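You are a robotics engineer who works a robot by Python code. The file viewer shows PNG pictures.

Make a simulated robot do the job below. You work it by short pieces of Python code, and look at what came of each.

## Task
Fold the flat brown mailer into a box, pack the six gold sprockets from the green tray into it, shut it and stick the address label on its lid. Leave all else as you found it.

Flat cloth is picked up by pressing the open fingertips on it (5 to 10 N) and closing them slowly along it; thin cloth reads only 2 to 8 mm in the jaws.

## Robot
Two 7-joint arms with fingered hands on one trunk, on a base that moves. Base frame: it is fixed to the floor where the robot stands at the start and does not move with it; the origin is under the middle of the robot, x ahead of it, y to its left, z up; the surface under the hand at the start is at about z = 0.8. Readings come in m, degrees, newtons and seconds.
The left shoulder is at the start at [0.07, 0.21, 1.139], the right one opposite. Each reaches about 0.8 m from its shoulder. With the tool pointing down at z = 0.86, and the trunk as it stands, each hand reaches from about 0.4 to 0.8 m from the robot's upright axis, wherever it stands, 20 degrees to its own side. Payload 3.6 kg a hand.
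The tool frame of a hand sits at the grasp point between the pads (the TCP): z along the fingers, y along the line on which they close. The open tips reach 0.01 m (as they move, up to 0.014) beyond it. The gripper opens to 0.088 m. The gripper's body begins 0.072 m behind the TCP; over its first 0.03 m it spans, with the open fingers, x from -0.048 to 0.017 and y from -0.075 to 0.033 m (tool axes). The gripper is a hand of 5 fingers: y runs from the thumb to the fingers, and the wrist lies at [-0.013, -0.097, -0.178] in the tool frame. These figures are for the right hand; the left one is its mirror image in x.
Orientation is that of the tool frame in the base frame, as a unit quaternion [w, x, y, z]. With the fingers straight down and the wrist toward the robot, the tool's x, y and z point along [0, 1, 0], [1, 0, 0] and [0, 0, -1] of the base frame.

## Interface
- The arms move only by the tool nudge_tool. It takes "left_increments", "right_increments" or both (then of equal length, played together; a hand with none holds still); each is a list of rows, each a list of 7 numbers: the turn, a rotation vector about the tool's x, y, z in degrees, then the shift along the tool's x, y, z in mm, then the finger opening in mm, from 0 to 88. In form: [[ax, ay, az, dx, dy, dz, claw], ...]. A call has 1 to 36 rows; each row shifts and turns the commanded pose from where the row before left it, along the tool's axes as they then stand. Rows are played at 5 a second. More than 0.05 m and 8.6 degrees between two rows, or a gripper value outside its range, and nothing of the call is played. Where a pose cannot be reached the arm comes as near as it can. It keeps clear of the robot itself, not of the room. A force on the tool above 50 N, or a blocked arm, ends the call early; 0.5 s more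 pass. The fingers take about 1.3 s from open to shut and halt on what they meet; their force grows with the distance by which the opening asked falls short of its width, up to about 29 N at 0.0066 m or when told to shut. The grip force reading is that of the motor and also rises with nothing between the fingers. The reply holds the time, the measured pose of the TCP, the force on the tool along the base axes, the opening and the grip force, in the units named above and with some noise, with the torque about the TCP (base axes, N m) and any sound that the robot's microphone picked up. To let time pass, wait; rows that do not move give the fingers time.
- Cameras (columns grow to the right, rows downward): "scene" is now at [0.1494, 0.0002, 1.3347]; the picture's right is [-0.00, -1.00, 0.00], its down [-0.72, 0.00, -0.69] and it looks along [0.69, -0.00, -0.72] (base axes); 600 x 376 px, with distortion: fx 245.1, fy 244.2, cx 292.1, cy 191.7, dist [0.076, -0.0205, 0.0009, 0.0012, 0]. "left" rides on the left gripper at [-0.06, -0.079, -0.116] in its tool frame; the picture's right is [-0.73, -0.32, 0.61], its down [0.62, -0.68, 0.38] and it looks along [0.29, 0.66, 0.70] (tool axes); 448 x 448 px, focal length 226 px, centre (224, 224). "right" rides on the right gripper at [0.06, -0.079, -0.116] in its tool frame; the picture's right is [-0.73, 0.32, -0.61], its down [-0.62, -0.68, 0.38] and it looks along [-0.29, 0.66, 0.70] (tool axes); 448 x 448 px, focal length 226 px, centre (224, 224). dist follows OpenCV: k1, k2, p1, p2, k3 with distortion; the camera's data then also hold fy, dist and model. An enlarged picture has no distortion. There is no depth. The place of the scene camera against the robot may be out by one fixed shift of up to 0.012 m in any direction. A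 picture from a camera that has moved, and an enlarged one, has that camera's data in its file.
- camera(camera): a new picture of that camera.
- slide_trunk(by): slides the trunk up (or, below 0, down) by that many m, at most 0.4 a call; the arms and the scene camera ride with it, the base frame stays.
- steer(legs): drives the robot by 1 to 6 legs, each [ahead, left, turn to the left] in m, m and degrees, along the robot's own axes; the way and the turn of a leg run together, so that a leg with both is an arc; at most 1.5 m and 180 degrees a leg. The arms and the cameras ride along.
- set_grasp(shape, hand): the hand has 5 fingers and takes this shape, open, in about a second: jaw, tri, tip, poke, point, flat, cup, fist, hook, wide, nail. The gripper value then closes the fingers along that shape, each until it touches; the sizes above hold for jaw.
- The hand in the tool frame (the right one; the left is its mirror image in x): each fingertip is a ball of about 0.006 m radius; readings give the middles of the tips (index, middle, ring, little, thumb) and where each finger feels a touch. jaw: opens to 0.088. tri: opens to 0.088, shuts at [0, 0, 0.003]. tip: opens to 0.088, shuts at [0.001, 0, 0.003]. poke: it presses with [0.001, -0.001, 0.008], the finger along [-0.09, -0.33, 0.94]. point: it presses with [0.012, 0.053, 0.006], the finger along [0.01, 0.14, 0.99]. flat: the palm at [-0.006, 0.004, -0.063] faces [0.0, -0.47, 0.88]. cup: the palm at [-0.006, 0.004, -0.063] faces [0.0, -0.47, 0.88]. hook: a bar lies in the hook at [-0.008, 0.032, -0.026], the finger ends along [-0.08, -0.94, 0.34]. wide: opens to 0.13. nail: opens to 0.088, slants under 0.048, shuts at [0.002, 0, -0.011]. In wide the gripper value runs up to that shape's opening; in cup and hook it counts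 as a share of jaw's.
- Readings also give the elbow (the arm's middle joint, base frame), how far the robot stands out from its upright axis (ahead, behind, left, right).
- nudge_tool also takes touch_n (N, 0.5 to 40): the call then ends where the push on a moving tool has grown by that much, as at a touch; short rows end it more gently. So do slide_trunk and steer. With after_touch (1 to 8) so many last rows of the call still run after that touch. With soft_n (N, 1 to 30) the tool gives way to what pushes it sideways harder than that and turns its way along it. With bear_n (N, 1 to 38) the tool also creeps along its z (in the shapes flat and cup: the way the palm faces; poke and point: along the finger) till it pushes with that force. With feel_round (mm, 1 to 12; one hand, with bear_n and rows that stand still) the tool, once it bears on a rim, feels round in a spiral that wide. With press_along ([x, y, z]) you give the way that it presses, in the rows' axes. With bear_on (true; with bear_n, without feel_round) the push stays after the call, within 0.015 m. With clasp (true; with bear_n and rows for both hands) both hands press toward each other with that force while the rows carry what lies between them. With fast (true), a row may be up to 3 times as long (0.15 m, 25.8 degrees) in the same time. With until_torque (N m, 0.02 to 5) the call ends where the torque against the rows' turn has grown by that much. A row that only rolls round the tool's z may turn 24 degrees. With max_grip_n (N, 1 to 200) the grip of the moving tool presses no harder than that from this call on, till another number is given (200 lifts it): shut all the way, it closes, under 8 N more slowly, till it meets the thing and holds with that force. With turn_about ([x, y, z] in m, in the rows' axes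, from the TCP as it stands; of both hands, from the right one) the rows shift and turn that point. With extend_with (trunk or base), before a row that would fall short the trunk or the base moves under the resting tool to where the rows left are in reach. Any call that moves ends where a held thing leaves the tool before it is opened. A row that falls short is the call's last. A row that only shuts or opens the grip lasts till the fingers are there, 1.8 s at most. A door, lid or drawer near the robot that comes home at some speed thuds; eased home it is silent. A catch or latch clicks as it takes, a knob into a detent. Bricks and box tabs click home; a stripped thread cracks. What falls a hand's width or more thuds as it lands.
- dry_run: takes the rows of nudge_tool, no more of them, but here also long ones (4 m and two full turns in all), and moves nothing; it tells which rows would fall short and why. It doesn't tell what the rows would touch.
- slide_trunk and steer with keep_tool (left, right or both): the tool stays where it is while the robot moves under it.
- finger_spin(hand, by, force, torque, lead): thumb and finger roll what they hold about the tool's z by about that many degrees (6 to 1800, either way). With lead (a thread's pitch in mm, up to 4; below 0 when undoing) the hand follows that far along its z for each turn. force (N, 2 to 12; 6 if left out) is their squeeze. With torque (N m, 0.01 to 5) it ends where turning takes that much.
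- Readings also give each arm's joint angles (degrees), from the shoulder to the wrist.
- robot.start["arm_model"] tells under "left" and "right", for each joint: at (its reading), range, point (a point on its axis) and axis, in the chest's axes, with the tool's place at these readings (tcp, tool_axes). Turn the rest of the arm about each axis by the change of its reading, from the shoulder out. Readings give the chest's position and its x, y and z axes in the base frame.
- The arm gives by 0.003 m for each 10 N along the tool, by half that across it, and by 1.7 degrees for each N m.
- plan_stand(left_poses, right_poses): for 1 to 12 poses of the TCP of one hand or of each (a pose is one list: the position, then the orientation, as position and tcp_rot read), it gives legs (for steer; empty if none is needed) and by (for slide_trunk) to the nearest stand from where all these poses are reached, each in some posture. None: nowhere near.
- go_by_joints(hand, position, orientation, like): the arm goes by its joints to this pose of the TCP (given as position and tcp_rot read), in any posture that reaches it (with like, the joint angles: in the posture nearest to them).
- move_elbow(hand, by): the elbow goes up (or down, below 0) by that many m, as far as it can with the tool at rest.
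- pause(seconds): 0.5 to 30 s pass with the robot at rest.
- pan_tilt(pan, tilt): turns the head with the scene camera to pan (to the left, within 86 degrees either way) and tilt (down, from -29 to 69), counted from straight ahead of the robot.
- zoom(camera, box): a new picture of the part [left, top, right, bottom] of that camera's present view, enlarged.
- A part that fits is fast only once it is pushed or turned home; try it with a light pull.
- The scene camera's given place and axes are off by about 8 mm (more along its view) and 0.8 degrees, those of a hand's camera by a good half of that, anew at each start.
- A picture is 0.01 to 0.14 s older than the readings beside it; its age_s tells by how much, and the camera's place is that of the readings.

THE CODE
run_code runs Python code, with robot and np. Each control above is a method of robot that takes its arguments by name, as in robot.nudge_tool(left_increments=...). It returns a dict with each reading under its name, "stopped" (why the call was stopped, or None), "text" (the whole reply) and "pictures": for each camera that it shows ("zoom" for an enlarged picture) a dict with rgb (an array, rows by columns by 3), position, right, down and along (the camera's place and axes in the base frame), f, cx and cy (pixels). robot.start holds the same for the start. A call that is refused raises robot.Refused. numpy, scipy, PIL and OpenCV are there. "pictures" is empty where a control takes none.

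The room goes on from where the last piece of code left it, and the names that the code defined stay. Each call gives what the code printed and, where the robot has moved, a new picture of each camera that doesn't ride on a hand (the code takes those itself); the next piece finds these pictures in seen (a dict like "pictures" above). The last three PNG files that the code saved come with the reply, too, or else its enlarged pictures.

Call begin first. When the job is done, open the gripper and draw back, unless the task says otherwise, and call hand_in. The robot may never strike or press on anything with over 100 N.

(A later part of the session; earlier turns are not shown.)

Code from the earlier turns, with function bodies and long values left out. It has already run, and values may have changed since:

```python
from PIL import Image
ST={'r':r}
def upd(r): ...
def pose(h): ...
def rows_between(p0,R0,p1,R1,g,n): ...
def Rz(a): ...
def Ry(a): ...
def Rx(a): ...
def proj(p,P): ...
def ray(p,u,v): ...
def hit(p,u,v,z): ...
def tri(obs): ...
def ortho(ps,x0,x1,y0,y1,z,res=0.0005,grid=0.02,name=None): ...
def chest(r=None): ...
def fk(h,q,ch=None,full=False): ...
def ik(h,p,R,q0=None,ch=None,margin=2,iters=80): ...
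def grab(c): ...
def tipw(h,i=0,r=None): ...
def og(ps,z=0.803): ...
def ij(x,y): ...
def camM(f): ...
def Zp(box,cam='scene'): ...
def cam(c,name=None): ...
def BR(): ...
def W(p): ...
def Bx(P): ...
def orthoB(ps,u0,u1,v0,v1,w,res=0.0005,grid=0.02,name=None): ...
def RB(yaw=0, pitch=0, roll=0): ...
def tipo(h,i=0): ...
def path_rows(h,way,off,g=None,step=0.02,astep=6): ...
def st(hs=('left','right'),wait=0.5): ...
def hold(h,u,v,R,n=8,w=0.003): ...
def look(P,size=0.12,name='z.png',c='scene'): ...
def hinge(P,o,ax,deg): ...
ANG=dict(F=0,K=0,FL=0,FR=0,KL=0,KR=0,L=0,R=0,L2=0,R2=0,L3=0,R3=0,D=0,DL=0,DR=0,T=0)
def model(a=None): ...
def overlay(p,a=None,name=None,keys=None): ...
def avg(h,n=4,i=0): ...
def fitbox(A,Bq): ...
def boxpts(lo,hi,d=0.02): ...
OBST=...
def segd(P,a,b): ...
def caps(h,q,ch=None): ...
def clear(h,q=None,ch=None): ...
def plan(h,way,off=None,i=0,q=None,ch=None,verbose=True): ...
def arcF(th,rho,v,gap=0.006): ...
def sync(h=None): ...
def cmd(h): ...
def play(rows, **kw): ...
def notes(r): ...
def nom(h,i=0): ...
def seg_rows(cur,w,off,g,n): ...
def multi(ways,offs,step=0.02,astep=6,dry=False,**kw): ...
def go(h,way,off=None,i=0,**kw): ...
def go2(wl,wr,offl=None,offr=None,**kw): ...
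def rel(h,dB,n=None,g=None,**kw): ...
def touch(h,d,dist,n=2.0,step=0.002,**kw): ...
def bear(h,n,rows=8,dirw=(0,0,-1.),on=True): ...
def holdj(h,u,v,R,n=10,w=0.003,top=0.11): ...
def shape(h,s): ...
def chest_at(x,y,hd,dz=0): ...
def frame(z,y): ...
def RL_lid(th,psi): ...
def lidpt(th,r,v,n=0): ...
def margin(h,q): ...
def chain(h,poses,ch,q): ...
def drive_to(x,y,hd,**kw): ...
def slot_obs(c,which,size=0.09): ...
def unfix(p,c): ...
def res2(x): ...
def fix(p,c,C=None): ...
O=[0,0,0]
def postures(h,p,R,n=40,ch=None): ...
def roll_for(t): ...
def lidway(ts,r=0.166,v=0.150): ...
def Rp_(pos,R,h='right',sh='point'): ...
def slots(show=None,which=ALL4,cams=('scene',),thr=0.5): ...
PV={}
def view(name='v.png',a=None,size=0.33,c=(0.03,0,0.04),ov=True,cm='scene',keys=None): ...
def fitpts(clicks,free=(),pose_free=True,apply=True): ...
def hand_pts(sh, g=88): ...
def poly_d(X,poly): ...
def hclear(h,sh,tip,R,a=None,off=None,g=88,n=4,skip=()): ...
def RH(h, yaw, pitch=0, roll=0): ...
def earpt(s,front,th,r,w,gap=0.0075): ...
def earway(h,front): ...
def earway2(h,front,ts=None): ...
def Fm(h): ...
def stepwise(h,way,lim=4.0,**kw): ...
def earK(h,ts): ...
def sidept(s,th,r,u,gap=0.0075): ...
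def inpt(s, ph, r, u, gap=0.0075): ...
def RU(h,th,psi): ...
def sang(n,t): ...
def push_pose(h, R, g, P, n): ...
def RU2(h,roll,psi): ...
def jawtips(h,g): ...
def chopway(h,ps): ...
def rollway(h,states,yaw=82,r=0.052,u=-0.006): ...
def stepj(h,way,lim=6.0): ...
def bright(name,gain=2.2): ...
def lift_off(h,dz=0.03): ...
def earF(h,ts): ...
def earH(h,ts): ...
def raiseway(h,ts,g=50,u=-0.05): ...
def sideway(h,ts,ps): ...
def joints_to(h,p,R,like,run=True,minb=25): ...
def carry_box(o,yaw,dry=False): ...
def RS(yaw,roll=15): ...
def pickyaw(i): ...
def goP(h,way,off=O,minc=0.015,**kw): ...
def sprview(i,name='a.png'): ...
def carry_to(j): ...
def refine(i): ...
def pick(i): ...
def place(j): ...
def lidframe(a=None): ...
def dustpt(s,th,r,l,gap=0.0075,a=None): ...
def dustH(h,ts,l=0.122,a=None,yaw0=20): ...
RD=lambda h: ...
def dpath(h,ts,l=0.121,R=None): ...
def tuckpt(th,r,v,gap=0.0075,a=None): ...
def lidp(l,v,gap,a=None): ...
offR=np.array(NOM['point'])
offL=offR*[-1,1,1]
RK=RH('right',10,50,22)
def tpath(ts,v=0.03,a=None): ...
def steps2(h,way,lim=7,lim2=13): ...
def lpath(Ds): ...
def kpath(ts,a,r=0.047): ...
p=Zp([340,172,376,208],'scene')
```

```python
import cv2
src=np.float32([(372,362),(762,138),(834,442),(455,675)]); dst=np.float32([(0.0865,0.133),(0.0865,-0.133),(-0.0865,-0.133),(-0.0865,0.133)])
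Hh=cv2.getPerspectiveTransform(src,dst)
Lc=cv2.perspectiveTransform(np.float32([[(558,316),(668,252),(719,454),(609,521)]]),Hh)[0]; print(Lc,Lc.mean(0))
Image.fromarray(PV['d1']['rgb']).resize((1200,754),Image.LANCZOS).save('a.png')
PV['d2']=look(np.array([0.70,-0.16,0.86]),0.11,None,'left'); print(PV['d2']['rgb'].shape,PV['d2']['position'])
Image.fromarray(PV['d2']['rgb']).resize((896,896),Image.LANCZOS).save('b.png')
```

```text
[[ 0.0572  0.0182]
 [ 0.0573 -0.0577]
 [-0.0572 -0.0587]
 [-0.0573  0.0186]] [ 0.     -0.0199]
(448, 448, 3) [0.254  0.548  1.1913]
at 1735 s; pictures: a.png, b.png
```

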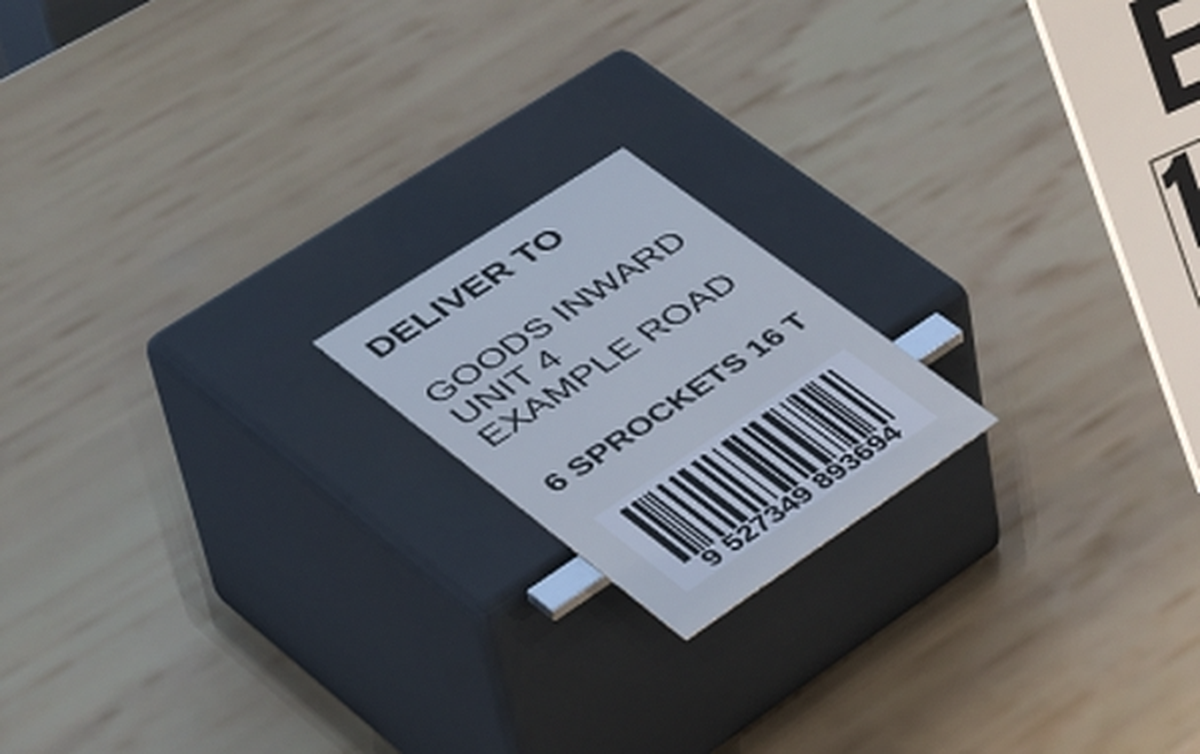

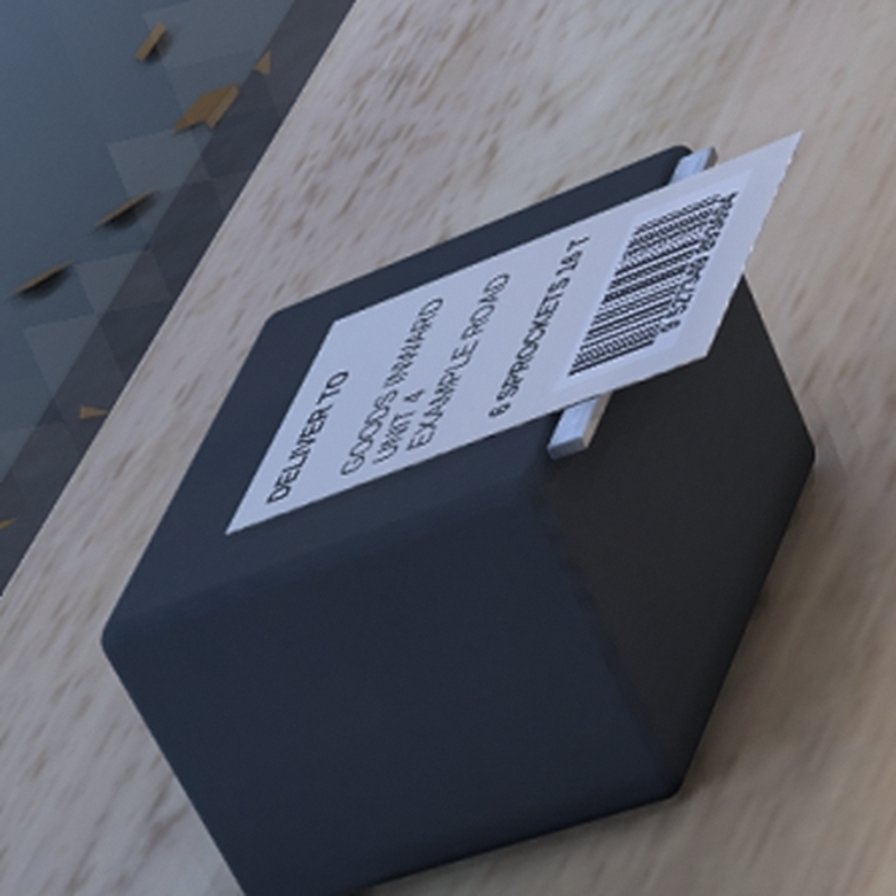

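```python
pts={'TL':((313,343),(226,533)),'TR':((623,148),(334,322)),'BR':((998,420),(802,131)),'BL':((688,640),(706,356)),'barL':((553,611),(586,445)),'barR':((962,333),(716,150)),'footR':((998,547),(815,460)),'topBackL':((149,346),(102,638))}
LP={}
for k,(a,b) in pts.items():
    X,e=tri([(PV['d1'],a[0]/2-0.25,a[1]/2-0.25),(PV['d2'],b[0]/2-0.25,b[1]/2-0.25)]); LP[k]=X; print(k,np.round(X,4),np.round(e,4))
print(np.linalg.norm(LP['TL']-LP['TR']),np.linalg.norm(LP['BL']-LP['BR']),np.linalg.norm(LP['TL']-LP['BL']),np.linalg.norm(LP['TR']-LP['BR']))
d=(LP['TL']+LP['TR']-LP['BL']-LP['BR'])/2; print(np.degrees(np.arctan2(d[1],d[0])),np.degrees(np.arcsin(d[2]/np.linalg.norm(d))))
print(hit(PV['d2'],678/2,797/2,0.8005),hit(PV['d1'],218/2,596/2,0.8005),hit(PV['d1'],998/2,547/2,0.8005))
Image.new('RGB',(8,8)).save('n.png')
```

```text
TL [ 0.7296 -0.1177  0.8785] [0.0002 0.0002]
TR [ 0.7325 -0.1929  0.8788] [0.0003 0.0003]
BR [ 0.6193 -0.1971  0.8793] [0.0002 0.0002]
BL [ 0.6168 -0.1226  0.878 ] [0.0002 0.0002]
barL [ 0.6414 -0.1106  0.8754] [0.0005 0.0005]
barR [ 0.6437 -0.2081  0.8774] [0. 0.]
footR [ 0.6528 -0.2158  0.8049] [0.0002 0.0002]
topBackL [ 0.754  -0.0958  0.8763] [0.0004 0.0004]
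0.07531440572434174 0.074550958443772 0.1129376390656184 0.11327451812623913
2.2826874899665754 0.0033957677784243953
[ 0.6523 -0.1061  0.8005] [ 0.758  -0.0973  0.8005] [ 0.6559 -0.2181  0.8005]
at 1735 s; pictures: n.png
```

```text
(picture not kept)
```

```python
def RP(psi,tilt=0):
    z=np.array([np.cos(np.radians(psi)),np.sin(np.radians(psi)),0]); y=np.array([0,0,-1.]); R=np.c_[np.cross(y,z),y,z]
    return R@Rx(-tilt)
print(RP(0,20))
G=np.array([0.629,-0.142,0.8785])
for x,y,hd,dz in ((-0.01,0.0,0,0.1),(-0.01,0.0,0,0.0),(-0.01,-0.08,0,0.1),(-0.04,0.1,-25,0.1)):
  ch=chest_at(x,y,hd,dz)
  for psi in (-40,-55):
    print((x,y,hd,dz),psi); out=postures('left',G,RP(psi),ch=ch)
    if out is not None: print(out)
```

```text
[[ 0.     -0.342   0.9397]
 [-1.      0.      0.    ]
 [ 0.     -0.9397 -0.342 ]]
(-0.01, 0.0, 0, 0.1) -40
[array([  69.0921,   -2.4906, -113.1054,   53.3404,   23.2435,  -19.2784, -106.2046]), array([  75.0284,   -5.8842, -126.7332,   53.3627,   16.204 ,  -16.8243,  -84.2297]), array([  59.9854,   -0.2974,  -93.9441,   53.3584, -152.9647,   23.5657,   49.2296]), array([  50.3447,   -1.2942,  -74.034 ,   53.4039, -153.9366,   28.2146,   28.3563]), array([  79.3761,   -9.8319, -138.1584,   53.3494,    7.3628,  -15.5393,  -62.6739]), array([  38.148 ,   -8.4005,  -45.6815,   53.3415, -160.    ,   34.122 ,    1.7093]), array([  42.5713,   -4.8578,  -56.8415,   53.3649,   22.8509,  -31.9572, -168.    ]), array([ 30.9713, -19.    , -21.0614,  53.3503,  11.6824, -37.8112, 159.9036])]
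(-0.01, 0.0, 0, 0.1) -55
[array([  57.5551,    0.7938,  -84.4336,   46.9464, -103.3721,   19.6315,  -17.0709]), array([  67.5683,   -0.3463, -108.6248,   46.9638,  -81.17  ,    9.0453,  -15.296 ]), array([  71.5877,   -2.1543, -119.0166,   46.8781,  -56.2283,    4.7199,  -29.9526]), array([  73.6467,   -3.4054, -124.662 ,   46.9158,  -21.379 ,    3.0638,  -59.1707]), array([  41.8203,   -7.1981,  -42.1236,   46.882 , -130.1979,   36.3662,  -34.963 ]), array([  76.4699,   -5.6935, -133.0637,   46.8913,   49.2048,    4.1469, -121.3209]), array([  73.3033,   -3.1951, -123.7202,   46.8999,  150.8394,   -3.2538,  127.6632]), array([ 55.0649,   0.4183, -78.4523,  46.9366,  72.5895, -22.179 , 160.9306]), array([ 38.1037, -12.4204, -27.5798,  46.9215,  40.6047, -41.1378, 137.5433]), array([  79.4007,   -8.9049, -143.    ,   46.9453,   78.426 ,    8.2668, -140.4249]), array([  79.4024,   -8.92  , -143.    ,   46.9205, -101.7563,   -8.2746,   39.7677])]
(-0.01, 0.0, 0, 0.0) -40
[array([  63.1074,    5.719 ,  -81.2284,   71.0054,   32.7429,  -40.2087, -140.9596]), array([  76.9105,    5.2363, -102.7484,   70.9942,   35.9689,  -31.9418, -120.6864]), array([  86.9748,    1.3815, -119.0822,   70.9782,   34.3335,  -25.3406, -101.3812]), array([  70.2068,    6.1094,  -92.2582,   70.9957, -145.026 ,   36.0642,   48.9843]), array([  85.6094,    2.1062, -116.7757,   70.9966, -145.1056,   26.2753,   75.553 ]), array([  93.0408,   -2.7782, -129.7362,   70.9727,   29.5241,  -21.2122,  -84.7763]), array([  45.4824,   -1.9604,  -52.1346,   70.9884, -156.9735,   49.848 ,   13.7208]), array([  99.6763,   -9.6936, -143.    ,   70.9918,   16.17  ,  -17.1802,  -56.2802]), array([  44.383 ,   -2.8195,  -50.1623,   70.9993,   22.1441,  -50.4194, -168.    ]), array([ 32.7982, -17.9653, -24.2098,  70.9775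,   9.2889, -55.889 , 168.    ])]
(-0.01, 0.0, 0, 0.0) -55
[array([  62.0996,    7.5632,  -76.1269,   66.1425, -120.204 ,   34.3034,    1.5581]), array([  45.2668,   -2.258 ,  -43.6967,   66.1497, -137.059 ,   50.4626,  -17.3567]), array([  90.7485,    1.503 , -127.3528,   66.1656, -111.5904,    4.9246,   41.9288]), array([  92.4361,    0.125 , -130.8401,   66.1479, -123.3165,    2.8668,   57.0804]), array([  92.703 ,   -0.1094, -131.4273,   66.1366,   52.6059,   -2.5499, -118.2744]), array([  82.5303,    6.1629, -111.7558,   66.1747,   72.9286,  -14.4036, -157.5477]), array([  94.0419,   -1.3533, -134.3097,   66.1264,    7.1387,   -1.4947,  -69.938 ]), array([  94.3353,   -1.6434, -134.9546,   66.1248,   -8.7562,   -1.4991,  -53.3961]), array([ 38.7447, -11.4967, -26.4306,  66.1455,  32.0745, -57.6981, 151.05  ]), array([  38.1611,  -12.7092,  -24.4066,   66.1525, -149.2646,   58.4384,  -30.3728]), array([ 45.6634,  -1.8421, -44.6164,  66.1482,  43.4656, -50.04  , 163.2314]), array([  73.0941,    8.3995,  -95.1699,   66.1487,   67.7726,  -23.9655, -168.    ])]
(-0.01, -0.08, 0, 0.1) -40
[array([  62.9692,   13.9582,  -98.6483,   67.3076,   24.3073,  -21.7491, -124.2036]), array([  55.9738,   14.2482,  -86.3484,   67.297 ,   28.7949,  -24.9627, -140.3589]), array([  48.6955,   12.9964,  -73.4065,   67.3464, -149.2269,   28.7682,   25.1417]), array([  63.8417,   13.8153, -100.1794,   67.3199, -156.4297,   21.391 ,   57.9936]), array([ 23.4578, -18.997 ,  -4.7218,  67.3086,  15.4878, -48.2546, 140.1688]), array([  41.6896,   10.0675,  -60.3781,   67.3294,   30.6899,  -32.7932, -168.    ]), array([ 30.2457,  -0.3776, -35.0353,  67.306 ,  26.2202, -40.6681, 168.    ])]
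(-0.01, -0.08, 0, 0.1) -55
[array([ 60.3157,  15.0572, -90.8588,  60.0458, -95.371 ,  16.6559, -18.9318]), array([  73.569 ,   11.7018, -118.0643,   59.988 ,  -41.3453,    3.1987,  -49.4551]), array([  36.4562,    3.5281,  -37.75  ,   60.0017, -126.2116,   42.7562,  -38.6535]), array([  74.9161,   10.95  , -121.0586,   59.9805,   -9.1443,    2.4979,  -79.0097]), array([  75.7227,   10.4599, -122.8819,   59.9906,   14.9554,    2.5405, -101.4872]), array([  76.6131,    9.8882, -124.8929,   60.0356, -142.5386,   -3.0022,   57.8115]), array([  77.3576,    9.3577, -126.6562,   60.0242,   50.9476,    3.6771, -134.0937]), array([  68.9526,   13.6372, -108.2803,   60.023 ,  102.2445,   -7.7509,  158.4195]), array([  81.4495,    5.7247, -136.9626,   60.0356,   81.5361,    8.9935, -155.173 ]), array([  29.7363,  -14.3424,   -3.4021,   60.0379, -148.0527,   56.5617,  -57.8955]), array([ 29.718 , -17.6207,   2.4502,  60.0016,  28.0919, -58.2698, 118.5549]), array([  75.9318,   10.3336, -123.3374,   60.022 , -159.2346,   -2.5989,   73.1128]), array([  74.5445,   11.1816, -120.211 ,   60.0301,  159.9293,   -2.5865,  111.1648])]
(-0.04, 0.1, -25, 0.1) -40
[array([  62.4298,   16.9831,  -94.4303,   59.4842,   16.0756,  -30.7409, -106.9461]), array([  54.6809,   16.5379,  -78.7022,   59.4888,   14.9749,  -32.849 , -121.2493]), array([  43.9743,   12.1388,  -55.4977,   59.4864,   11.7909,  -35.6275, -141.7843]), array([  75.3728,   12.8683, -121.8617,   59.4833,   15.2853,  -26.8974,  -79.1249]), array([  34.2383,    1.1861,  -27.5753,   59.5021,    5.8779,  -38.0462, -167.1937]), array([ 31.0664, -18.8577,   9.6698,  59.4955,  -3.6834, -38.4708, 158.0454]), array([  83.5074,    5.5264, -143.    ,   59.5021,   11.2506,  -24.2059,  -53.1098])]
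(-0.04, 0.1, -25, 0.1) -55
[array([  61.5723,   20.557 ,  -91.2295,   56.905 ,   42.2935,  -16.1811, -144.2344]), array([  74.9646,   16.8726, -121.0205,   56.8904,    9.3643,   -9.228 ,  -85.0598]), array([  41.6102,   12.7547,  -44.8331,   56.92  , -139.6802,   31.4364,   -5.2368]), array([  65.3892,   20.2284,  -99.3921,   56.9262, -141.7832,   13.7433,   46.9577]), array([  79.7754,   13.3487, -133.4039,   56.8976,  -17.0217,   -9.6649,  -47.2227]), array([ 33.4235, -12.5513,   8.6538,  56.9123,  18.8445, -45.9786, 135.5164]), array([ 38.157 ,   8.6566, -34.0602,  56.9442,  36.9621, -34.9377, 166.8355]), array([  80.4058,   12.7611, -135.17  ,   56.9392,  159.7474,    9.9737,  137.6795]), array([  72.6201,   18.0762, -115.4585,   56.9139, -160.    ,    9.9242,   79.3099]), array([  82.9541,    9.8516, -143.    ,   56.8642,  -32.3228,  -11.7393,  -22.6951]), array([  33.2641,  -11.3083,    6.2534,   56.9152, -160.    ,   45.5451,  -42.7762])]
at 1735 s; pictures: none, as the robot has not moved
```

```python
OBST['tray']=OBST['tray'][OBST['tray'][:,2]<0.83] if (OBST['tray'][:,2]<0.83).any() else OBST['tray']-[0,0,0.03]
print(OBST['card'].min(0),OBST['card'].max(0),OBST['tray'].min(0),OBST['tray'].max(0))
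G=np.array([0.628,-0.155,0.8785]); PSI=-48
for x,y,dz in ((-0.01,0.0,0.0),(-0.01,-0.05,0.0),(-0.01,0.0,-0.05),(0.0,-0.05,0.04)):
    ch=chest_at(x,y,0,dz); q=np.array([62,8,-76,66,-120,34,2.]); print(x,y,dz)
    for P in (G,G-RP(PSI)[:,2]*0.07,G+[-0.03,0.02,0.05],G+[-0.06,0.12,0.1]):
        q,e=ik('left',P,RP(PSI),q,ch,margin=5); print('  ',np.round(q).astype(int),round(e,4),[c for c in clear('left',q,ch)][:2])
Rpl=Rz(-3.3)@Ry(20)@RP(PSI)
for x,y,dz in ((-0.17,0.2,0.0),(-0.22,0.2,0.0),(-0.2,0.26,0.0),(-0.2,0.26,-0.05),(-0.17,0.15,0.0)):
    ch=chest_at(x,y,0,dz); q=np.array([62,8,-76,66,-120,34,2.]); print(x,y,dz)
    for P,R in ((W([-0.045,-0.015,0.16]),RP(PSI)),(W([-0.045,-0.015,0.105]),Rpl)):
        q,e=ik('left',P,R,q,ch,margin=5); print('  ',np.round(q).astype(int),round(e,4),[c for c in clear('left',q,ch)][:2])
    for ypr in ((30,20,0),(30,10,0),(45,15,10)):
        R=RH('right',*ypr); q,e=ik('right',W([0.04,-0.03,0.082])-R@offR,R,np.array([70,50,-90,90,100,-40,0.]),ch,margin=5); print('    R',ypr,np.round(q).astype(int),round(e,4),clear('right',q,ch)[0])
```

```text
[ 0.3203 -0.593   0.8   ] [ 0.528 -0.127  1.067] [0.41 0.56 0.82] [0.58  0.82  0.825]
-0.01 0.0 0.0
   [  61    5  -76   67 -136   37   19] 0.0 [(0.039, 'palm', 'table'), (0.055, 'wrist', 'card')]
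   [  56   18  -75   89 -143   43   27] 0.0 [(0.039, 'palm', 'table'), (0.077, 'wrist', 'card')]
   [  62   12  -73   84 -139   47   26] 0.0001 [(0.048, 'wrist', 'card'), (0.058, 'palm', 'card')]
   [  63   31  -69  106 -131   52   26] 0.0001 [(0.128, 'palm', 'card'), (0.139, 'palm', 'table')]
-0.01 -0.05 0.0
   [  60   13  -75   75 -134   37   17] 0.0 [(0.039, 'palm', 'table'), (0.055, 'wrist', 'card')]
   [  55   26  -74   94 -139   41   23] 0.0 [(0.039, 'palm', 'table'), (0.077, 'wrist', 'card')]
   [  61   20  -73   91 -135   46   24] 0.0001 [(0.048, 'wrist', 'card'), (0.058, 'palm', 'card')]
   [  63   40  -69  109 -125   49   21] 0.0001 [(0.128, 'palm', 'card'), (0.139, 'palm', 'table')]
-0.01 0.0 -0.05
   [  65    6  -74   72 -134   43   21] 0.0 [(0.039, 'palm', 'table'), (0.055, 'wrist', 'card')]
   [  61   19  -74   93 -139   48   28] 0.0 [(0.039, 'palm', 'table'), (0.077, 'wrist', 'card')]
   [  67   12  -72   87 -135   52   27] 0.0001 [(0.048, 'wrist', 'card'), (0.058, 'palm', 'card')]
   [  69   31  -67  107 -126   57   26] 0.0001 [(0.128, 'palm', 'card'), (0.137, 'upper', 'table')]
0.0 -0.05 0.04
   [  56   13  -76   73 -137   34   17] 0.0 [(0.039, 'palm', 'table'), (0.055, 'wrist', 'card')]
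   [  50   25  -74   92 -144   37   23] 0.0 [(0.039, 'palm', 'table'), (0.077, 'wrist', 'card')]
   [  56   20  -73   90 -140   43   24] 0.0001 [(0.048, 'wrist', 'card'), (0.058, 'palm', 'card')]
   [  58   40  -70  109 -131   46   22] 0.0001 [(0.128, 'palm', 'card'), (0.139, 'palm', 'table')]
-0.17 0.2 0.0
   [  58   49  -68  118 -127   46   23] 0.0 [(0.121, 'palm', 'table'), (0.159, 'upper', 'bench')]
   [  62   45  -72  106 -101   52   10] 0.0 [(0.087, 'palm', 'table'), (0.141, 'wrist', 'table')]
    R (30, 20, 0) [ 67  30 -86  98  23 -45  60] 0.0 (0.113, 'palm', 'table')
    R (30, 10, 0) [ 78  28 -94  94  41 -48  56] 0.0 (0.123, 'palm', 'table')
    R (45, 15, 10) [ 75  32 -91  83  80 -27  10] 0.0001 (0.113, 'palm', 'table')
-0.22 0.2 0.0
   [  62   44  -69  106 -120   44   14] 0.0 [(0.121, 'palm', 'table'), (0.163, 'upper', 'bench')]
   [ 65  40 -72  93 -95  52   1] 0.0 [(0.087, 'palm', 'table'), (0.141, 'wrist', 'table')]
    R (30, 20, 0) [ 71  26 -87  84  30 -38  54] 0.0001 (0.113, 'palm', 'table')
    R (30, 10, 0) [ 80  22 -95  79  50 -41  47] 0.0 (0.123, 'palm', 'table')
    R (45, 15, 10) [ 73  24 -85  66  95 -31 -11] 0.0 (0.113, 'palm', 'table')
-0.2 0.26 0.0
   [  61   36  -70  109 -131   49   25] 0.0 [(0.121, 'palm', 'table'), (0.148, 'upper', 'bench')]
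   [  64   33  -72   96 -105   53   12] 0.0 [(0.087, 'palm', 'table'), (0.141, 'wrist', 'table')]
    R (30, 20, 0) [ 69  37 -86  93  31 -36  52] 0.0 (0.113, 'palm', 'table')
    R (30, 10, 0) [ 80  34 -95  90  50 -41  45] 0.0 (0.123, 'palm', 'table')
    R (45, 15, 10) [ 72  35 -84  75  97 -31 -14] 0.0 (0.113, 'palm', 'table')
-0.2 0.26 -0.05
   [  66   36  -68  111 -126   54   25] 0.0001 [(0.121, 'palm', 'table'), (0.121, 'upper', 'bench')]
   [  68   33  -69   98 -102   59   15] 0.0 [(0.087, 'palm', 'table'), (0.123, 'upper', 'bench')]
    R (30, 20, 0) [ 76  38 -88  97  37 -40  52] 0.0 (0.113, 'palm', 'table')
    R (30, 10, 0) [ 86  35 -94  92  56 -44  43] 0.0001 (0.123, 'palm', 'table')
    R (45, 15, 10) [ 77  36 -84  79  97 -35  -8] 0.0 (0.113, 'palm', 'table')
-0.17 0.15 0.0
   [  58   58  -68  119 -119   41   14] 0.0002 [(0.121, 'palm', 'table'), (0.169, 'wrist', 'table')]
   [ 62  53 -72 106 -94  50   1] 0.0 [(0.087, 'palm', 'table'), (0.141, 'wrist', 'table')]
    R (30, 20, 0) [ 68  22 -87  93  21 -48  63] 0.0001 (0.113, 'palm', 'table')
    R (30, 10, 0) [ 78  19 -94  89  40 -50  58] 0.0 (0.123, 'palm', 'table')
    R (45, 15, 10) [ 76  24 -93  80  73 -27  19] 0.0 (0.113, 'palm', 'table')
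at 1735 s; pictures: none, as the robot has not moved
```

```python
upd(robot.pan_tilt(pan=0,tilt=50))
C=np.array(ST['r']['chest position']); print(C)
ok=joints_to('right',C+[0.30,-0.28,-0.16],RH('right',25,15,0),[70,70,-85,130,50,-45,30],run=True)
shape('left','tri')
ok2=joints_to('left',C+[0.50,0.10,-0.16],RP(PSI),[60,45,-68,112,-125,52,20],run=False)
```

```text
[-0.0748  0.2512  1.3451]
target [ 46. 123. -66. 140. 135. -17. -40.] 0.0642 from [ 19.2  42.4 -94.7 111.   96.6  62.7 -52.1] (0.171, 'wrist', 'table') (97, 'curl', 'F')
NOT RUN
target [  56.   62.  -64.  129. -122.   45.   21.] 0.0 from [ 72.5  83.9 -92.1 118.6 104.1 -35.5 -22.5] (0.301, 'palm', 'tray') (210, 'curl', 'L')
NOT RUN
at 1738 s; pictures: scene
```

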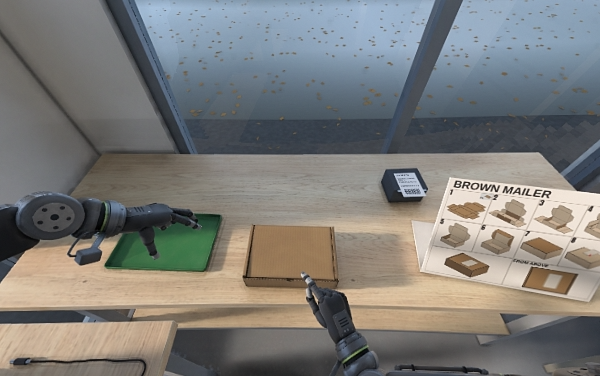

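```python
chD=chest_at(-0.01,-0.04,0,0.02)
for d,ypr in (([0.40,-0.2,-0.10],(25,5,0)),([0.33,-0.15,-0.12],(45,0,10)),([0.28,-0.12,-0.18],(60,0,10)),([0.25,-0.2,-0.2],(60,0,10)),([0.22,-0.30,-0.3],(30,0,0)),([0.24,-0.12,-0.22],(70,0,10))):
    q,e=ik('right',C+d,RH('right',*ypr),np.array([70,70,-85,125,70,-45,10.]),margin=5)
    P,R_,pts,ax=fk('right',q,chD,True)
    print(d,ypr,np.round(q).astype(int),round(e,4),clear('right',q,chD)[:2],'elbow',np.round(pts[3],2))
```

```text
[0.4, -0.2, -0.1] (25, 5, 0) [ 79  76 -61 139  77 -72  41] 0.0116 [(0.096, 'palm', 'card'), (0.148, 'wrist', 'card')] elbow [ 0.16 -0.54  1.16]
[0.33, -0.15, -0.12] (45, 0, 10) [ 69  73 -53 139  97 -69  24] 0.025 [(0.126, 'palm', 'card'), (0.158, 'wrist', 'card')] elbow [ 0.17 -0.54  1.14]
[0.28, -0.12, -0.18] (60, 0, 10) [ 47  64 -45 139  93 -70   9] 0.0496 [(0.121, 'palm', 'card'), (0.135, 'wrist', 'card')] elbow [ 0.18 -0.52  1.07]
[0.25, -0.2, -0.2] (60, 0, 10) [ 33  97 -46 139 117 -48 -27] 0.0529 [(0.125, 'palm', 'card'), (0.138, 'wrist', 'card')] elbow [ 0.07 -0.56  1.18]
[0.22, -0.3, -0.3] (30, 0, 0) [ 42 115 -98 139  73  -3  -8] 0.0471 [(0.094, 'palm', 'table'), (0.12, 'palm', 'card')] elbow [-0.02 -0.54  1.23]
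[0.24, -0.12, -0.22] (70, 0, 10) [ 33  64 -43 139  93 -68  -6] 0.0616 [(0.123, 'palm', 'card'), (0.126, 'wrist', 'card')] elbow [ 0.16 -0.52  1.05]
at 1738 s; pictures: none, as the robot has not moved
```

```python
for d,ypr in (([0.20,-0.25,-0.42],(20,0,0)),([0.20,-0.3,-0.40],(10,0,0)),([0.22,-0.12,-0.35],(60,0,10)),([0.22,-0.15,-0.38],(45,10,10)),([0.24,-0.15,-0.3],(45,30,20)),([0.26,-0.14,-0.25],(45,40,20))):
  for like in ([50,70,-100,115,60,-20,10.],[10,60,-90,110,100,40,-50.]):
    q,e=ik('right',C+d,RH('right',*ypr),np.array(like),margin=5)
    P,R_,pts,ax=fk('right',q,chD,True)
    print(d,ypr,np.round(q).astype(int),round(e,4),clear('right',q,chD)[:2],'elbow',np.round(pts[3],2))
```

```text
[0.2, -0.25, -0.42] (20, 0, 0) [  2  85 -81 139 -35 -46  94] 0.0037 [(0.055, 'palm', 'table'), (0.109, 'wrist', 'table')] elbow [ 0.06 -0.55  1.11]
[0.2, -0.25, -0.42] (20, 0, 0) [  9  85 -89 139 145  47 -85] 0.0037 [(0.055, 'palm', 'table'), (0.109, 'wrist', 'table')] elbow [ 0.07 -0.55  1.11]
[0.2, -0.3, -0.4] (10, 0, 0) [  4  94 -84 139 -40 -46 111] 0.0087 [(0.06, 'palm', 'table'), (0.12, 'wrist', 'table')] elbow [ 0.06 -0.56  1.15]
[0.2, -0.3, -0.4] (10, 0, 0) [  2  94 -83 139 139  46 -69] 0.0087 [(0.06, 'palm', 'table'), (0.12, 'wrist', 'table')] elbow [ 0.06 -0.56  1.15]
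[0.22, -0.12, -0.35] (60, 0, 10) [ 21  71 -70 139  49 -37   9] 0.0322 [(0.039, 'palm', 'table'), (0.071, 'wrist', 'table')] elbow [ 0.11 -0.53  1.05]
[0.22, -0.12, -0.35] (60, 0, 10) [  76   66 -142  139  159   23  -99] 0.0505 [(0.044, 'palm', 'table'), (0.073, 'wrist', 'table')] elbow [ 0.19 -0.52  1.11]
[0.22, -0.15, -0.38] (45, 10, 10) [  2  80 -69 139 -16 -20  66] 0.0108 [(0.044, 'palm', 'table'), (0.083, 'wrist', 'table')] elbow [ 0.07 -0.55  1.08]
[0.22, -0.15, -0.38] (45, 10, 10) [  21   80  -89  139  157   21 -105] 0.0107 [(0.044, 'palm', 'table'), (0.083, 'wrist', 'table')] elbow [ 0.09 -0.55  1.09]
[0.24, -0.15, -0.3] (45, 30, 20) [ 21  91 -85 139  54  18   2] 0.0067 [(0.099, 'palm', 'table'), (0.108, 'wrist', 'table')] elbow [ 0.07 -0.56  1.14]
[0.24, -0.15, -0.3] (45, 30, 20) [ 18  91 -81 139  54  18   1] 0.0067 [(0.099, 'palm', 'table'), (0.108, 'wrist', 'table')] elbow [ 0.07 -0.56  1.14]
[0.26, -0.14, -0.25] (45, 40, 20) [ 29  92 -88 139  46  27  11] 0.0156 [(0.12, 'wrist', 'table'), (0.132, 'palm', 'table')] elbow [ 0.07 -0.56  1.15]
[0.26, -0.14, -0.25] (45, 40, 20) [ 14  92 -73 139  47  27  10] 0.0156 [(0.12, 'wrist', 'table'), (0.132, 'palm', 'table')] elbow [ 0.07 -0.56  1.15]
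at 1738 s; pictures: none, as the robot has not moved
```

```python
Pr=C+[0.43,-0.19,-0.05]; Rr=RH('right',35,5,10)
q,e=ik('right',Pr,Rr,np.array([85,70,-75,125,80,-60,20.]),margin=5); print(np.round(q),e,clear('right',q,chD))
ok=joints_to('right',Pr,Rr,q,run=True)
ok2=joints_to('left',C+[0.52,0.10,-0.14],RP(PSI),[60,55,-66,122,-122,47,20],run=True)
st(); print(clear('right',None,chD),clear('left',None,chD)); cam('left','l.png')
```

```text
[ 92.  73. -68. 126.  98. -66.  24.] 4.479823204192639e-06 [(0.109, 'palm', 'card'), (0.15, 'wrist', 'card'), (0.203, 'fore', 'card')]
target [ 92.  73. -68. 126.  98. -66.  24.] 0.0 from [ 19.2  42.4 -94.7 111.   96.6  62.7 -52.1] (0.174, 'wrist', 'table') (108, 'curl', 'F')
[91.2, 73.5, -66.8, 126.2, 98.2, -66.7, 24.6]
target [  61.   60.  -65.  125. -116.   46.   18.] 0.0 from [ 72.7  84.  -92.  118.9 103.9 -35.7 -22.2] (0.303, 'palm', 'tray') (211, 'curl', 'L')
[59.1, 60.4, -62.8, 126.0, -116.2, 46.8, 17.6]
left tip [0.036  0.0901 0.3544] th [0.0295 0.0858 0.4544] F [0.35 0.06 0.14] touch None J [  59   60  -63  126 -116   47   18]
right tip [-0.0215 -0.1668  0.5008] th [-0.0435 -0.184   0.5217] F [-0.4   0.18 -0.25] touch None J [ 90  73 -66 126  98 -67  25]
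[(0.114, 'palm', 'card'), (0.155, 'wrist', 'card'), (0.207, 'fore', 'card')] [(0.183, 'palm', 'table'), (0.225, 'palm', 'card'), (0.228, 'upper', 'table')]
at 1746 s; pictures: scene, l.png
```

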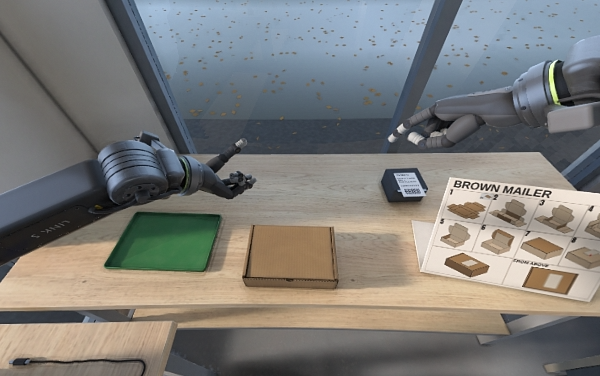

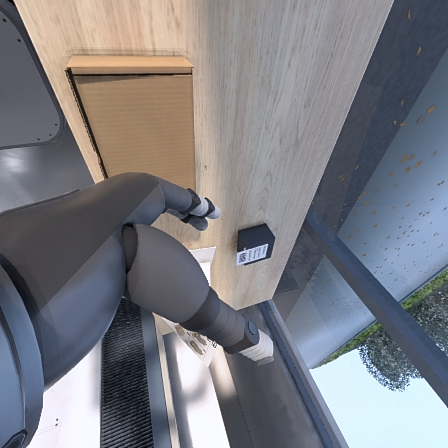

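```python
drive_to(-0.015,-0.03,0)
upd(robot.slide_trunk(by=-0.17)); sync(); print(ST['r']['chest position'],clear('right'),clear('left'))
upd(robot.pan_tilt(pan=-12,tilt=45))
play({'left':[[0,0,0,0,0,0,30]]*3}); st(['left']); print(ST['r']['left_fingertips'])
PV['d3']=look(np.array([0.68,-0.16,0.86]),0.11,None); Image.fromarray(PV['d3']['rgb']).resize((1200,754),Image.LANCZOS).save('a.png')
PV['d4']=look(np.array([0.66,-0.16,0.86]),0.10,None,'left'); Image.fromarray(PV['d4']['rgb']).resize((896,896),Image.LANCZOS).save('b.png'); cam('left','l.png')
```

```text
chest [-0.0169, -0.0304, 1.3442] [-0.0172, -0.0357, -0.0]
[-0.0156, -0.0326, 1.1753] [(0.129, 'palm', 'card'), (0.17, 'wrist', 'card'), (0.223, 'fore', 'card')] [(0.198, 'palm', 'table'), (0.236, 'palm', 'card'), (0.245, 'upper', 'table')]
left tip [ 0.0982 -0.1933  0.2136] th [ 0.0922 -0.197   0.2567] F [-0.29 -0.12  0.17] touch None J [  59   60  -63  126 -116   47   18]
[[-0.0068, 0.021, 0.0036], [0.0071, 0.0209, 0.0032], [0.0207, -0.0047, -0.0479], [0.0318, -0.0054, -0.0515], [0.0002, -0.0221, 0.0023]]
at 1755 s; pictures: scene, a.png, b.png, l.png
```

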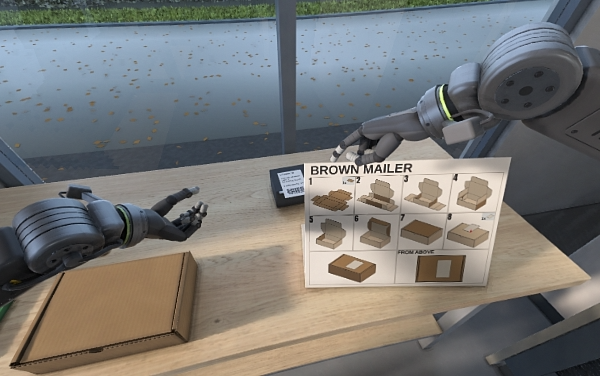

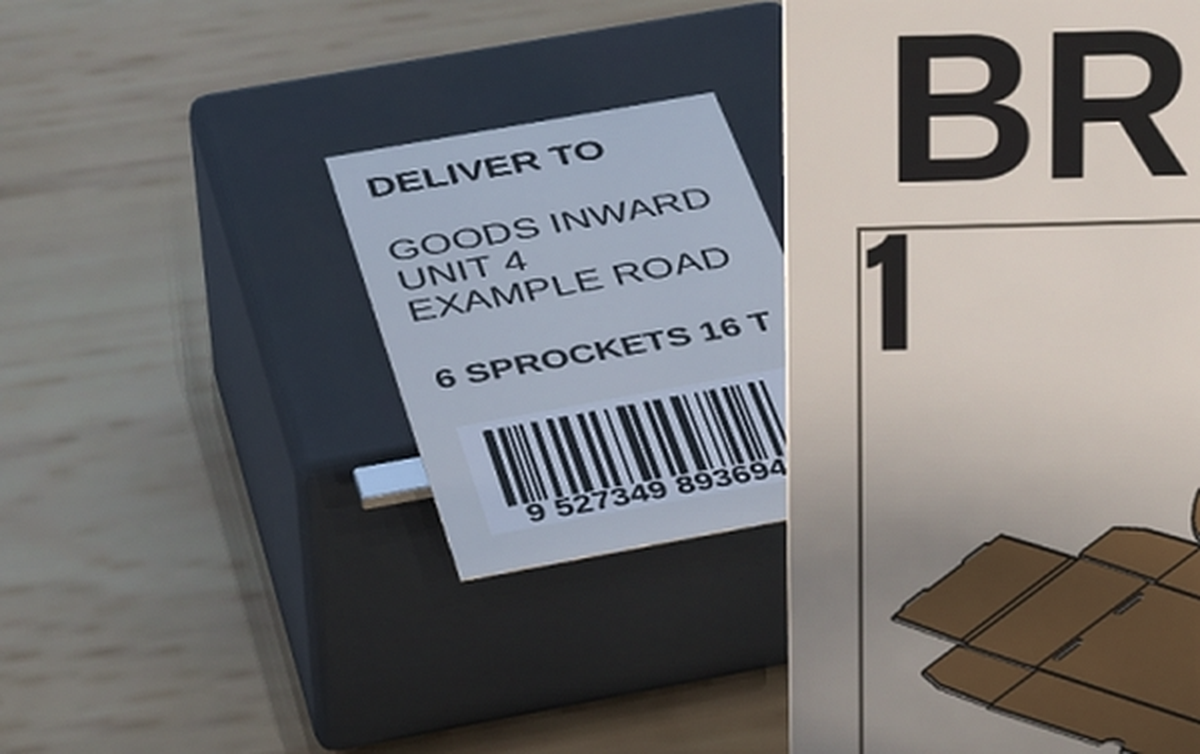

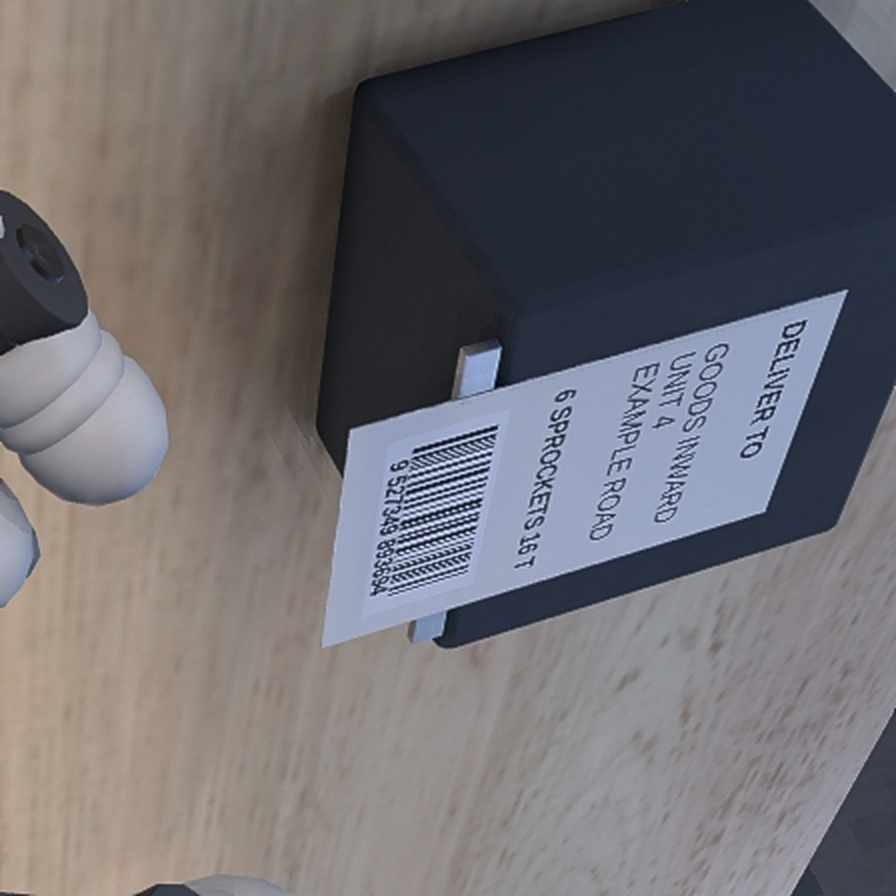

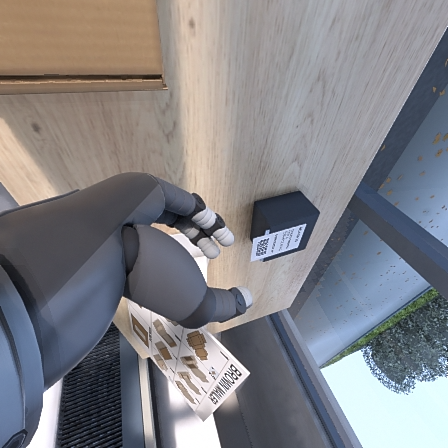

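```python
obs={'TL':[('d1',313,343),('d2',226,533),('d3',325,157),('d4',848,290)],'TR':[('d1',623,148),('d2',334,322),('d3',713,92),('d4',766,511)],
     'BL':[('d1',688,640),('d2',706,356),('d3',462,581),('d4',350,429)],'BR':[('d1',998,420),('d2',802,131),('d4',322,647)],'barL':[('d1',553,611),('d2',586,445),('d3',362,498),('d4',461,349)]}
for k,o_ in obs.items():
    X,e=tri([(PV[n],u/2-0.25,v/2-0.25) for n,u,v in o_]); LP[k]=X; print(k,np.round(X,4),np.round(e,4))
    X,e=tri([(PV[n],u/2-0.25,v/2-0.25) for n,u,v in o_ if n in('d3','d4','d1')][-2:]); print('   ',np.round(X,4),np.round(e,4))
Rg=RP(PSI); G=np.array([0.628,-0.157,0.8785])
pre=G-Rg[:,2]*0.075
plan('left',[(pre+[0,0.02,0.05],Rg),(pre,Rg),(G,Rg)],off=O)
goP('left',[(pre+[0,0.02,0.05],Rg),(pre,Rg)],minc=0.03); st(['left']); print(pose('left')[0],clear('left'))
PV['d5']=look(np.array([0.64,-0.155,0.878]),0.07,None,'left'); Image.fromarray(PV['d5']['rgb']).resize((896,896),Image.LANCZOS).save('b.png'); cam('left','l.png')
PV['d6']=look(np.array([0.60,-0.13,0.87]),0.13,'a.png')
```

```text
TL [ 0.7328 -0.1182  0.8772] [0.0016 0.0022 0.0004 0.0037]
    [ 0.7374 -0.1189  0.8746] [0.0014 0.0014]
TR [ 0.7364 -0.194   0.8768] [0.0017 0.0027 0.0005 0.0042]
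    [ 0.7413 -0.1952  0.874 ] [0.0016 0.0016]
BL [ 0.6198 -0.1234  0.8763] [0.0015 0.0023 0.0007 0.0035]
    [ 0.623  -0.1237  0.8742] [0.0015 0.0015]
BR [ 0.6236 -0.1994  0.8765] [0.0018 0.0029 0.0038]
    [ 0.6272 -0.2017  0.8727] [0.0021 0.0021]
barL [ 0.6438 -0.1105  0.8743] [0.001  0.0025 0.0005 0.003 ]
    [ 0.6468 -0.1105  0.8725] [0.0006 0.0006]
left [ 0.168 -0.343  0.128] err 0.000 [  55   26  -71   95 -137   43   22] (0.089, 'palm', 'table')
left [ 0.168 -0.363  0.078] err 0.000 [  51   22  -73   88 -142   38   21] (0.039, 'palm', 'table')
left [ 0.219 -0.418  0.078] err 0.000 [  58    8  -75   66 -134   33   14] (0.039, 'palm', 'table')
left tip [ 0.1744 -0.3598  0.058 ] th [ 0.1685 -0.3635  0.1011] F [ 0.42 -0.    0.24] touch None J [  51   22  -72   89 -142   39   21]
[ 0.5767 -0.0996  0.8795] [(0.04, 'palm', 'table'), (0.08, 'wrist', 'card'), (0.087, 'palm', 'card')]
at 1759 s; pictures: scene, b.png, l.png, a.png
```

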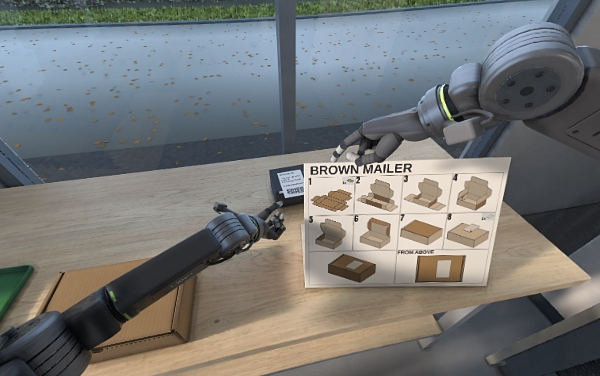

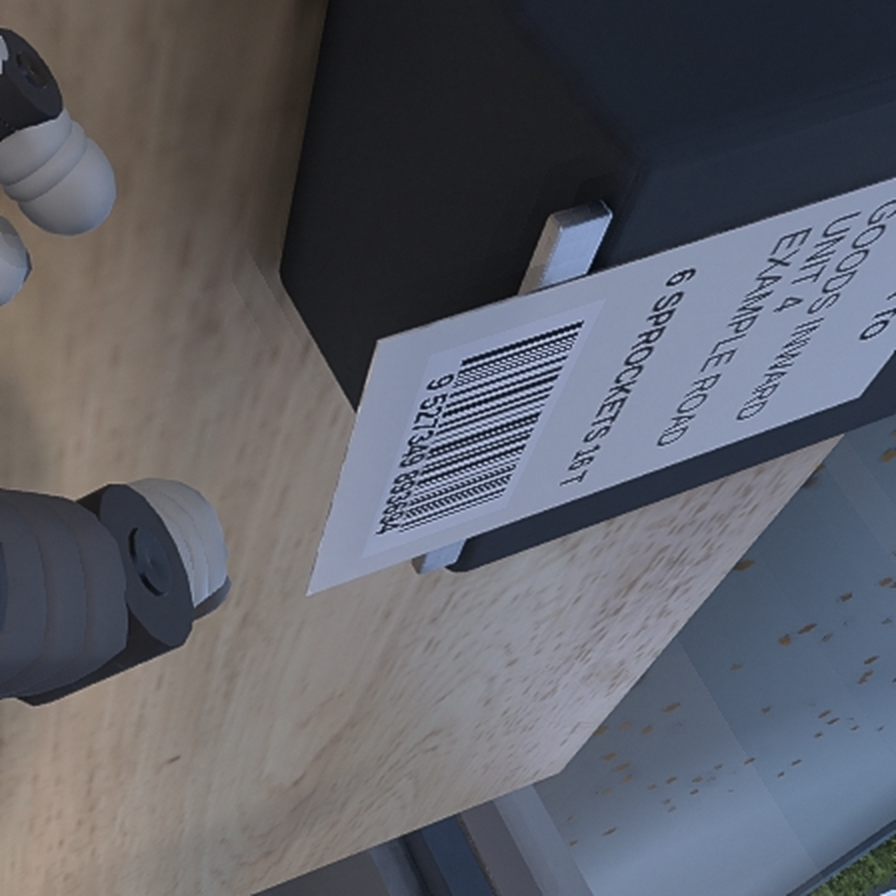

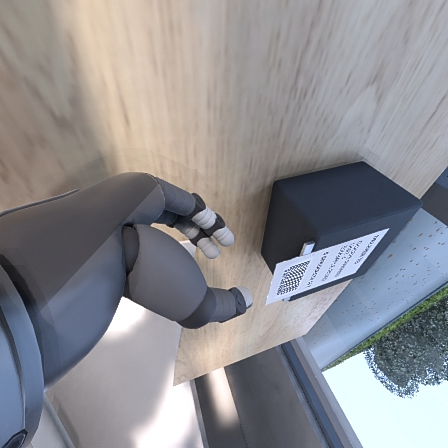

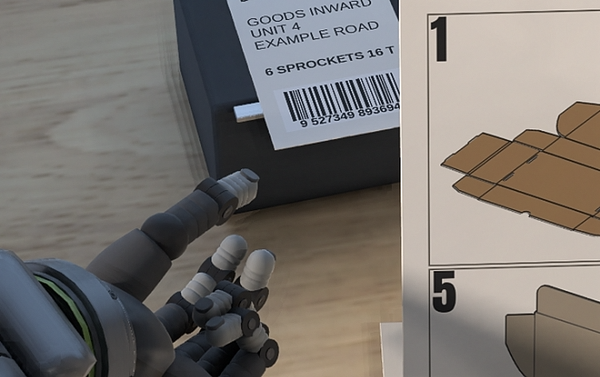

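```python
h2=lambda n,u,v:(PV[n],u/2-0.25,v/2-0.25)
for nm,o_ in (('BL45',[h2('d4',350,429),h2('d5',378,340)]),('BL56',[h2('d5',378,340),(PV['d6'],274,150)]),('BL456',[h2('d4',350,429),h2('d5',378,340),(PV['d6'],274,150)]),('BR45',[h2('d4',322,647),h2('d5',307,594)]),('bar',[h2('d4',461,349),h2('d5',553,215),(PV['d6'],237,117)])):
    X,e=tri(o_); print(nm,np.round(X,4),np.round(e,4))
for z in (0.874,0.876,0.878):
    a,b=hit(*h2('d5',378,340),z),hit(*h2('d5',307,594),z); print(z,np.round(a,4),np.round(b,4),round(np.linalg.norm(a-b),4),np.round(hit(*h2('d5',520,294),z),4))
for i in (0,1,4): print(i,np.round(tipw('left',i),4),np.round(np.array(proj(PV['d5'],tipw('left',i)))*2),np.round(proj(PV['d6'],tipw('left',i))))
Image.new('RGB',(8,8)).save('n.png')
```

```text
BL45 [ 0.6255 -0.128   0.8725] [0.0004 0.0004]
BL56 [ 0.6216 -0.1228  0.875 ] [0.0008 0.0008]
BL456 [ 0.6225 -0.1231  0.8751] [0.0014 0.0003 0.0015]
BR45 [ 0.6281 -0.202   0.8741] [0.0006 0.0006]
bar [ 0.647  -0.1108  0.8724] [0.0005 0.0004 0.0002]
0.874 [ 0.6238 -0.1256  0.874 ] [ 0.6276 -0.2022  0.874 ] 0.0767 [ 0.6449 -0.1245  0.874 ]
0.876 [ 0.6218 -0.122   0.876 ] [ 0.6255 -0.1967  0.876 ] 0.0748 [ 0.6425 -0.1209  0.876 ]
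0.878 [ 0.6199 -0.1184  0.878 ] [ 0.6235 -0.1913  0.878 ] 0.073 [ 0.6401 -0.1173  0.878 ]
0 [ 0.5841 -0.0978  0.8585] [ 58. 183.] [234. 245.]
1 [ 0.5735 -0.1068  0.8586] [-29. 254.] [259. 260.]
4 [ 0.5781 -0.1014  0.9016] [148. 545.] [240. 186.]
at 1759 s; pictures: n.png
```

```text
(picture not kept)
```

```python
G=np.array([0.6325,-0.158,0.8745])
go('left',[(G-Rg[:,2]*0.04+[-0.004,0,0],Rg)],off=O,step=0.008,touch_n=2.0)
go('left',[(G+[-0.004,0,0],Rg),(G,Rg)],off=O,step=0.004,touch_n=1.5); st(['left']); print(pose('left')[0],clear('left'))
play({'left':[[0,0,0,0,0,0,g] for g in (22,16,12,8,8)]},max_grip_n=12); st(['left'])
for i in (0,1,4): print(i,np.round(tipw('left',i),4))
PV['d7']=look(G,0.05,None,'left'); Image.fromarray(PV['d7']['rgb']).resize((896,896),Image.LANCZOS).save('b.png'); cam('left','l.png')
PV['d8']=look(G,0.08,'a.png')
```

```text
left tip [ 0.2321 -0.4163  0.0532] th [ 0.2261 -0.42    0.0963] F [ 0.04 -0.04 -0.32] touch None J [  57    7  -74   64 -133   33   11]
[ 0.6334 -0.1571  0.8747] [(0.035, 'palm', 'table'), (0.057, 'wrist', 'card'), (0.059, 'fore', 'card')]
left tip [ 0.2317 -0.4153  0.0641] th [ 0.2268 -0.4207  0.0852] F [0.12 0.24 0.4 ] touch None J [  57    7  -74   64 -133   33   11]
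0 [ 0.6405 -0.1543  0.8646]
1 [ 0.6296 -0.1639  0.8645]
4 [ 0.6355 -0.1596  0.8857]
at 1768 s; pictures: scene, b.png, l.png, a.png
```

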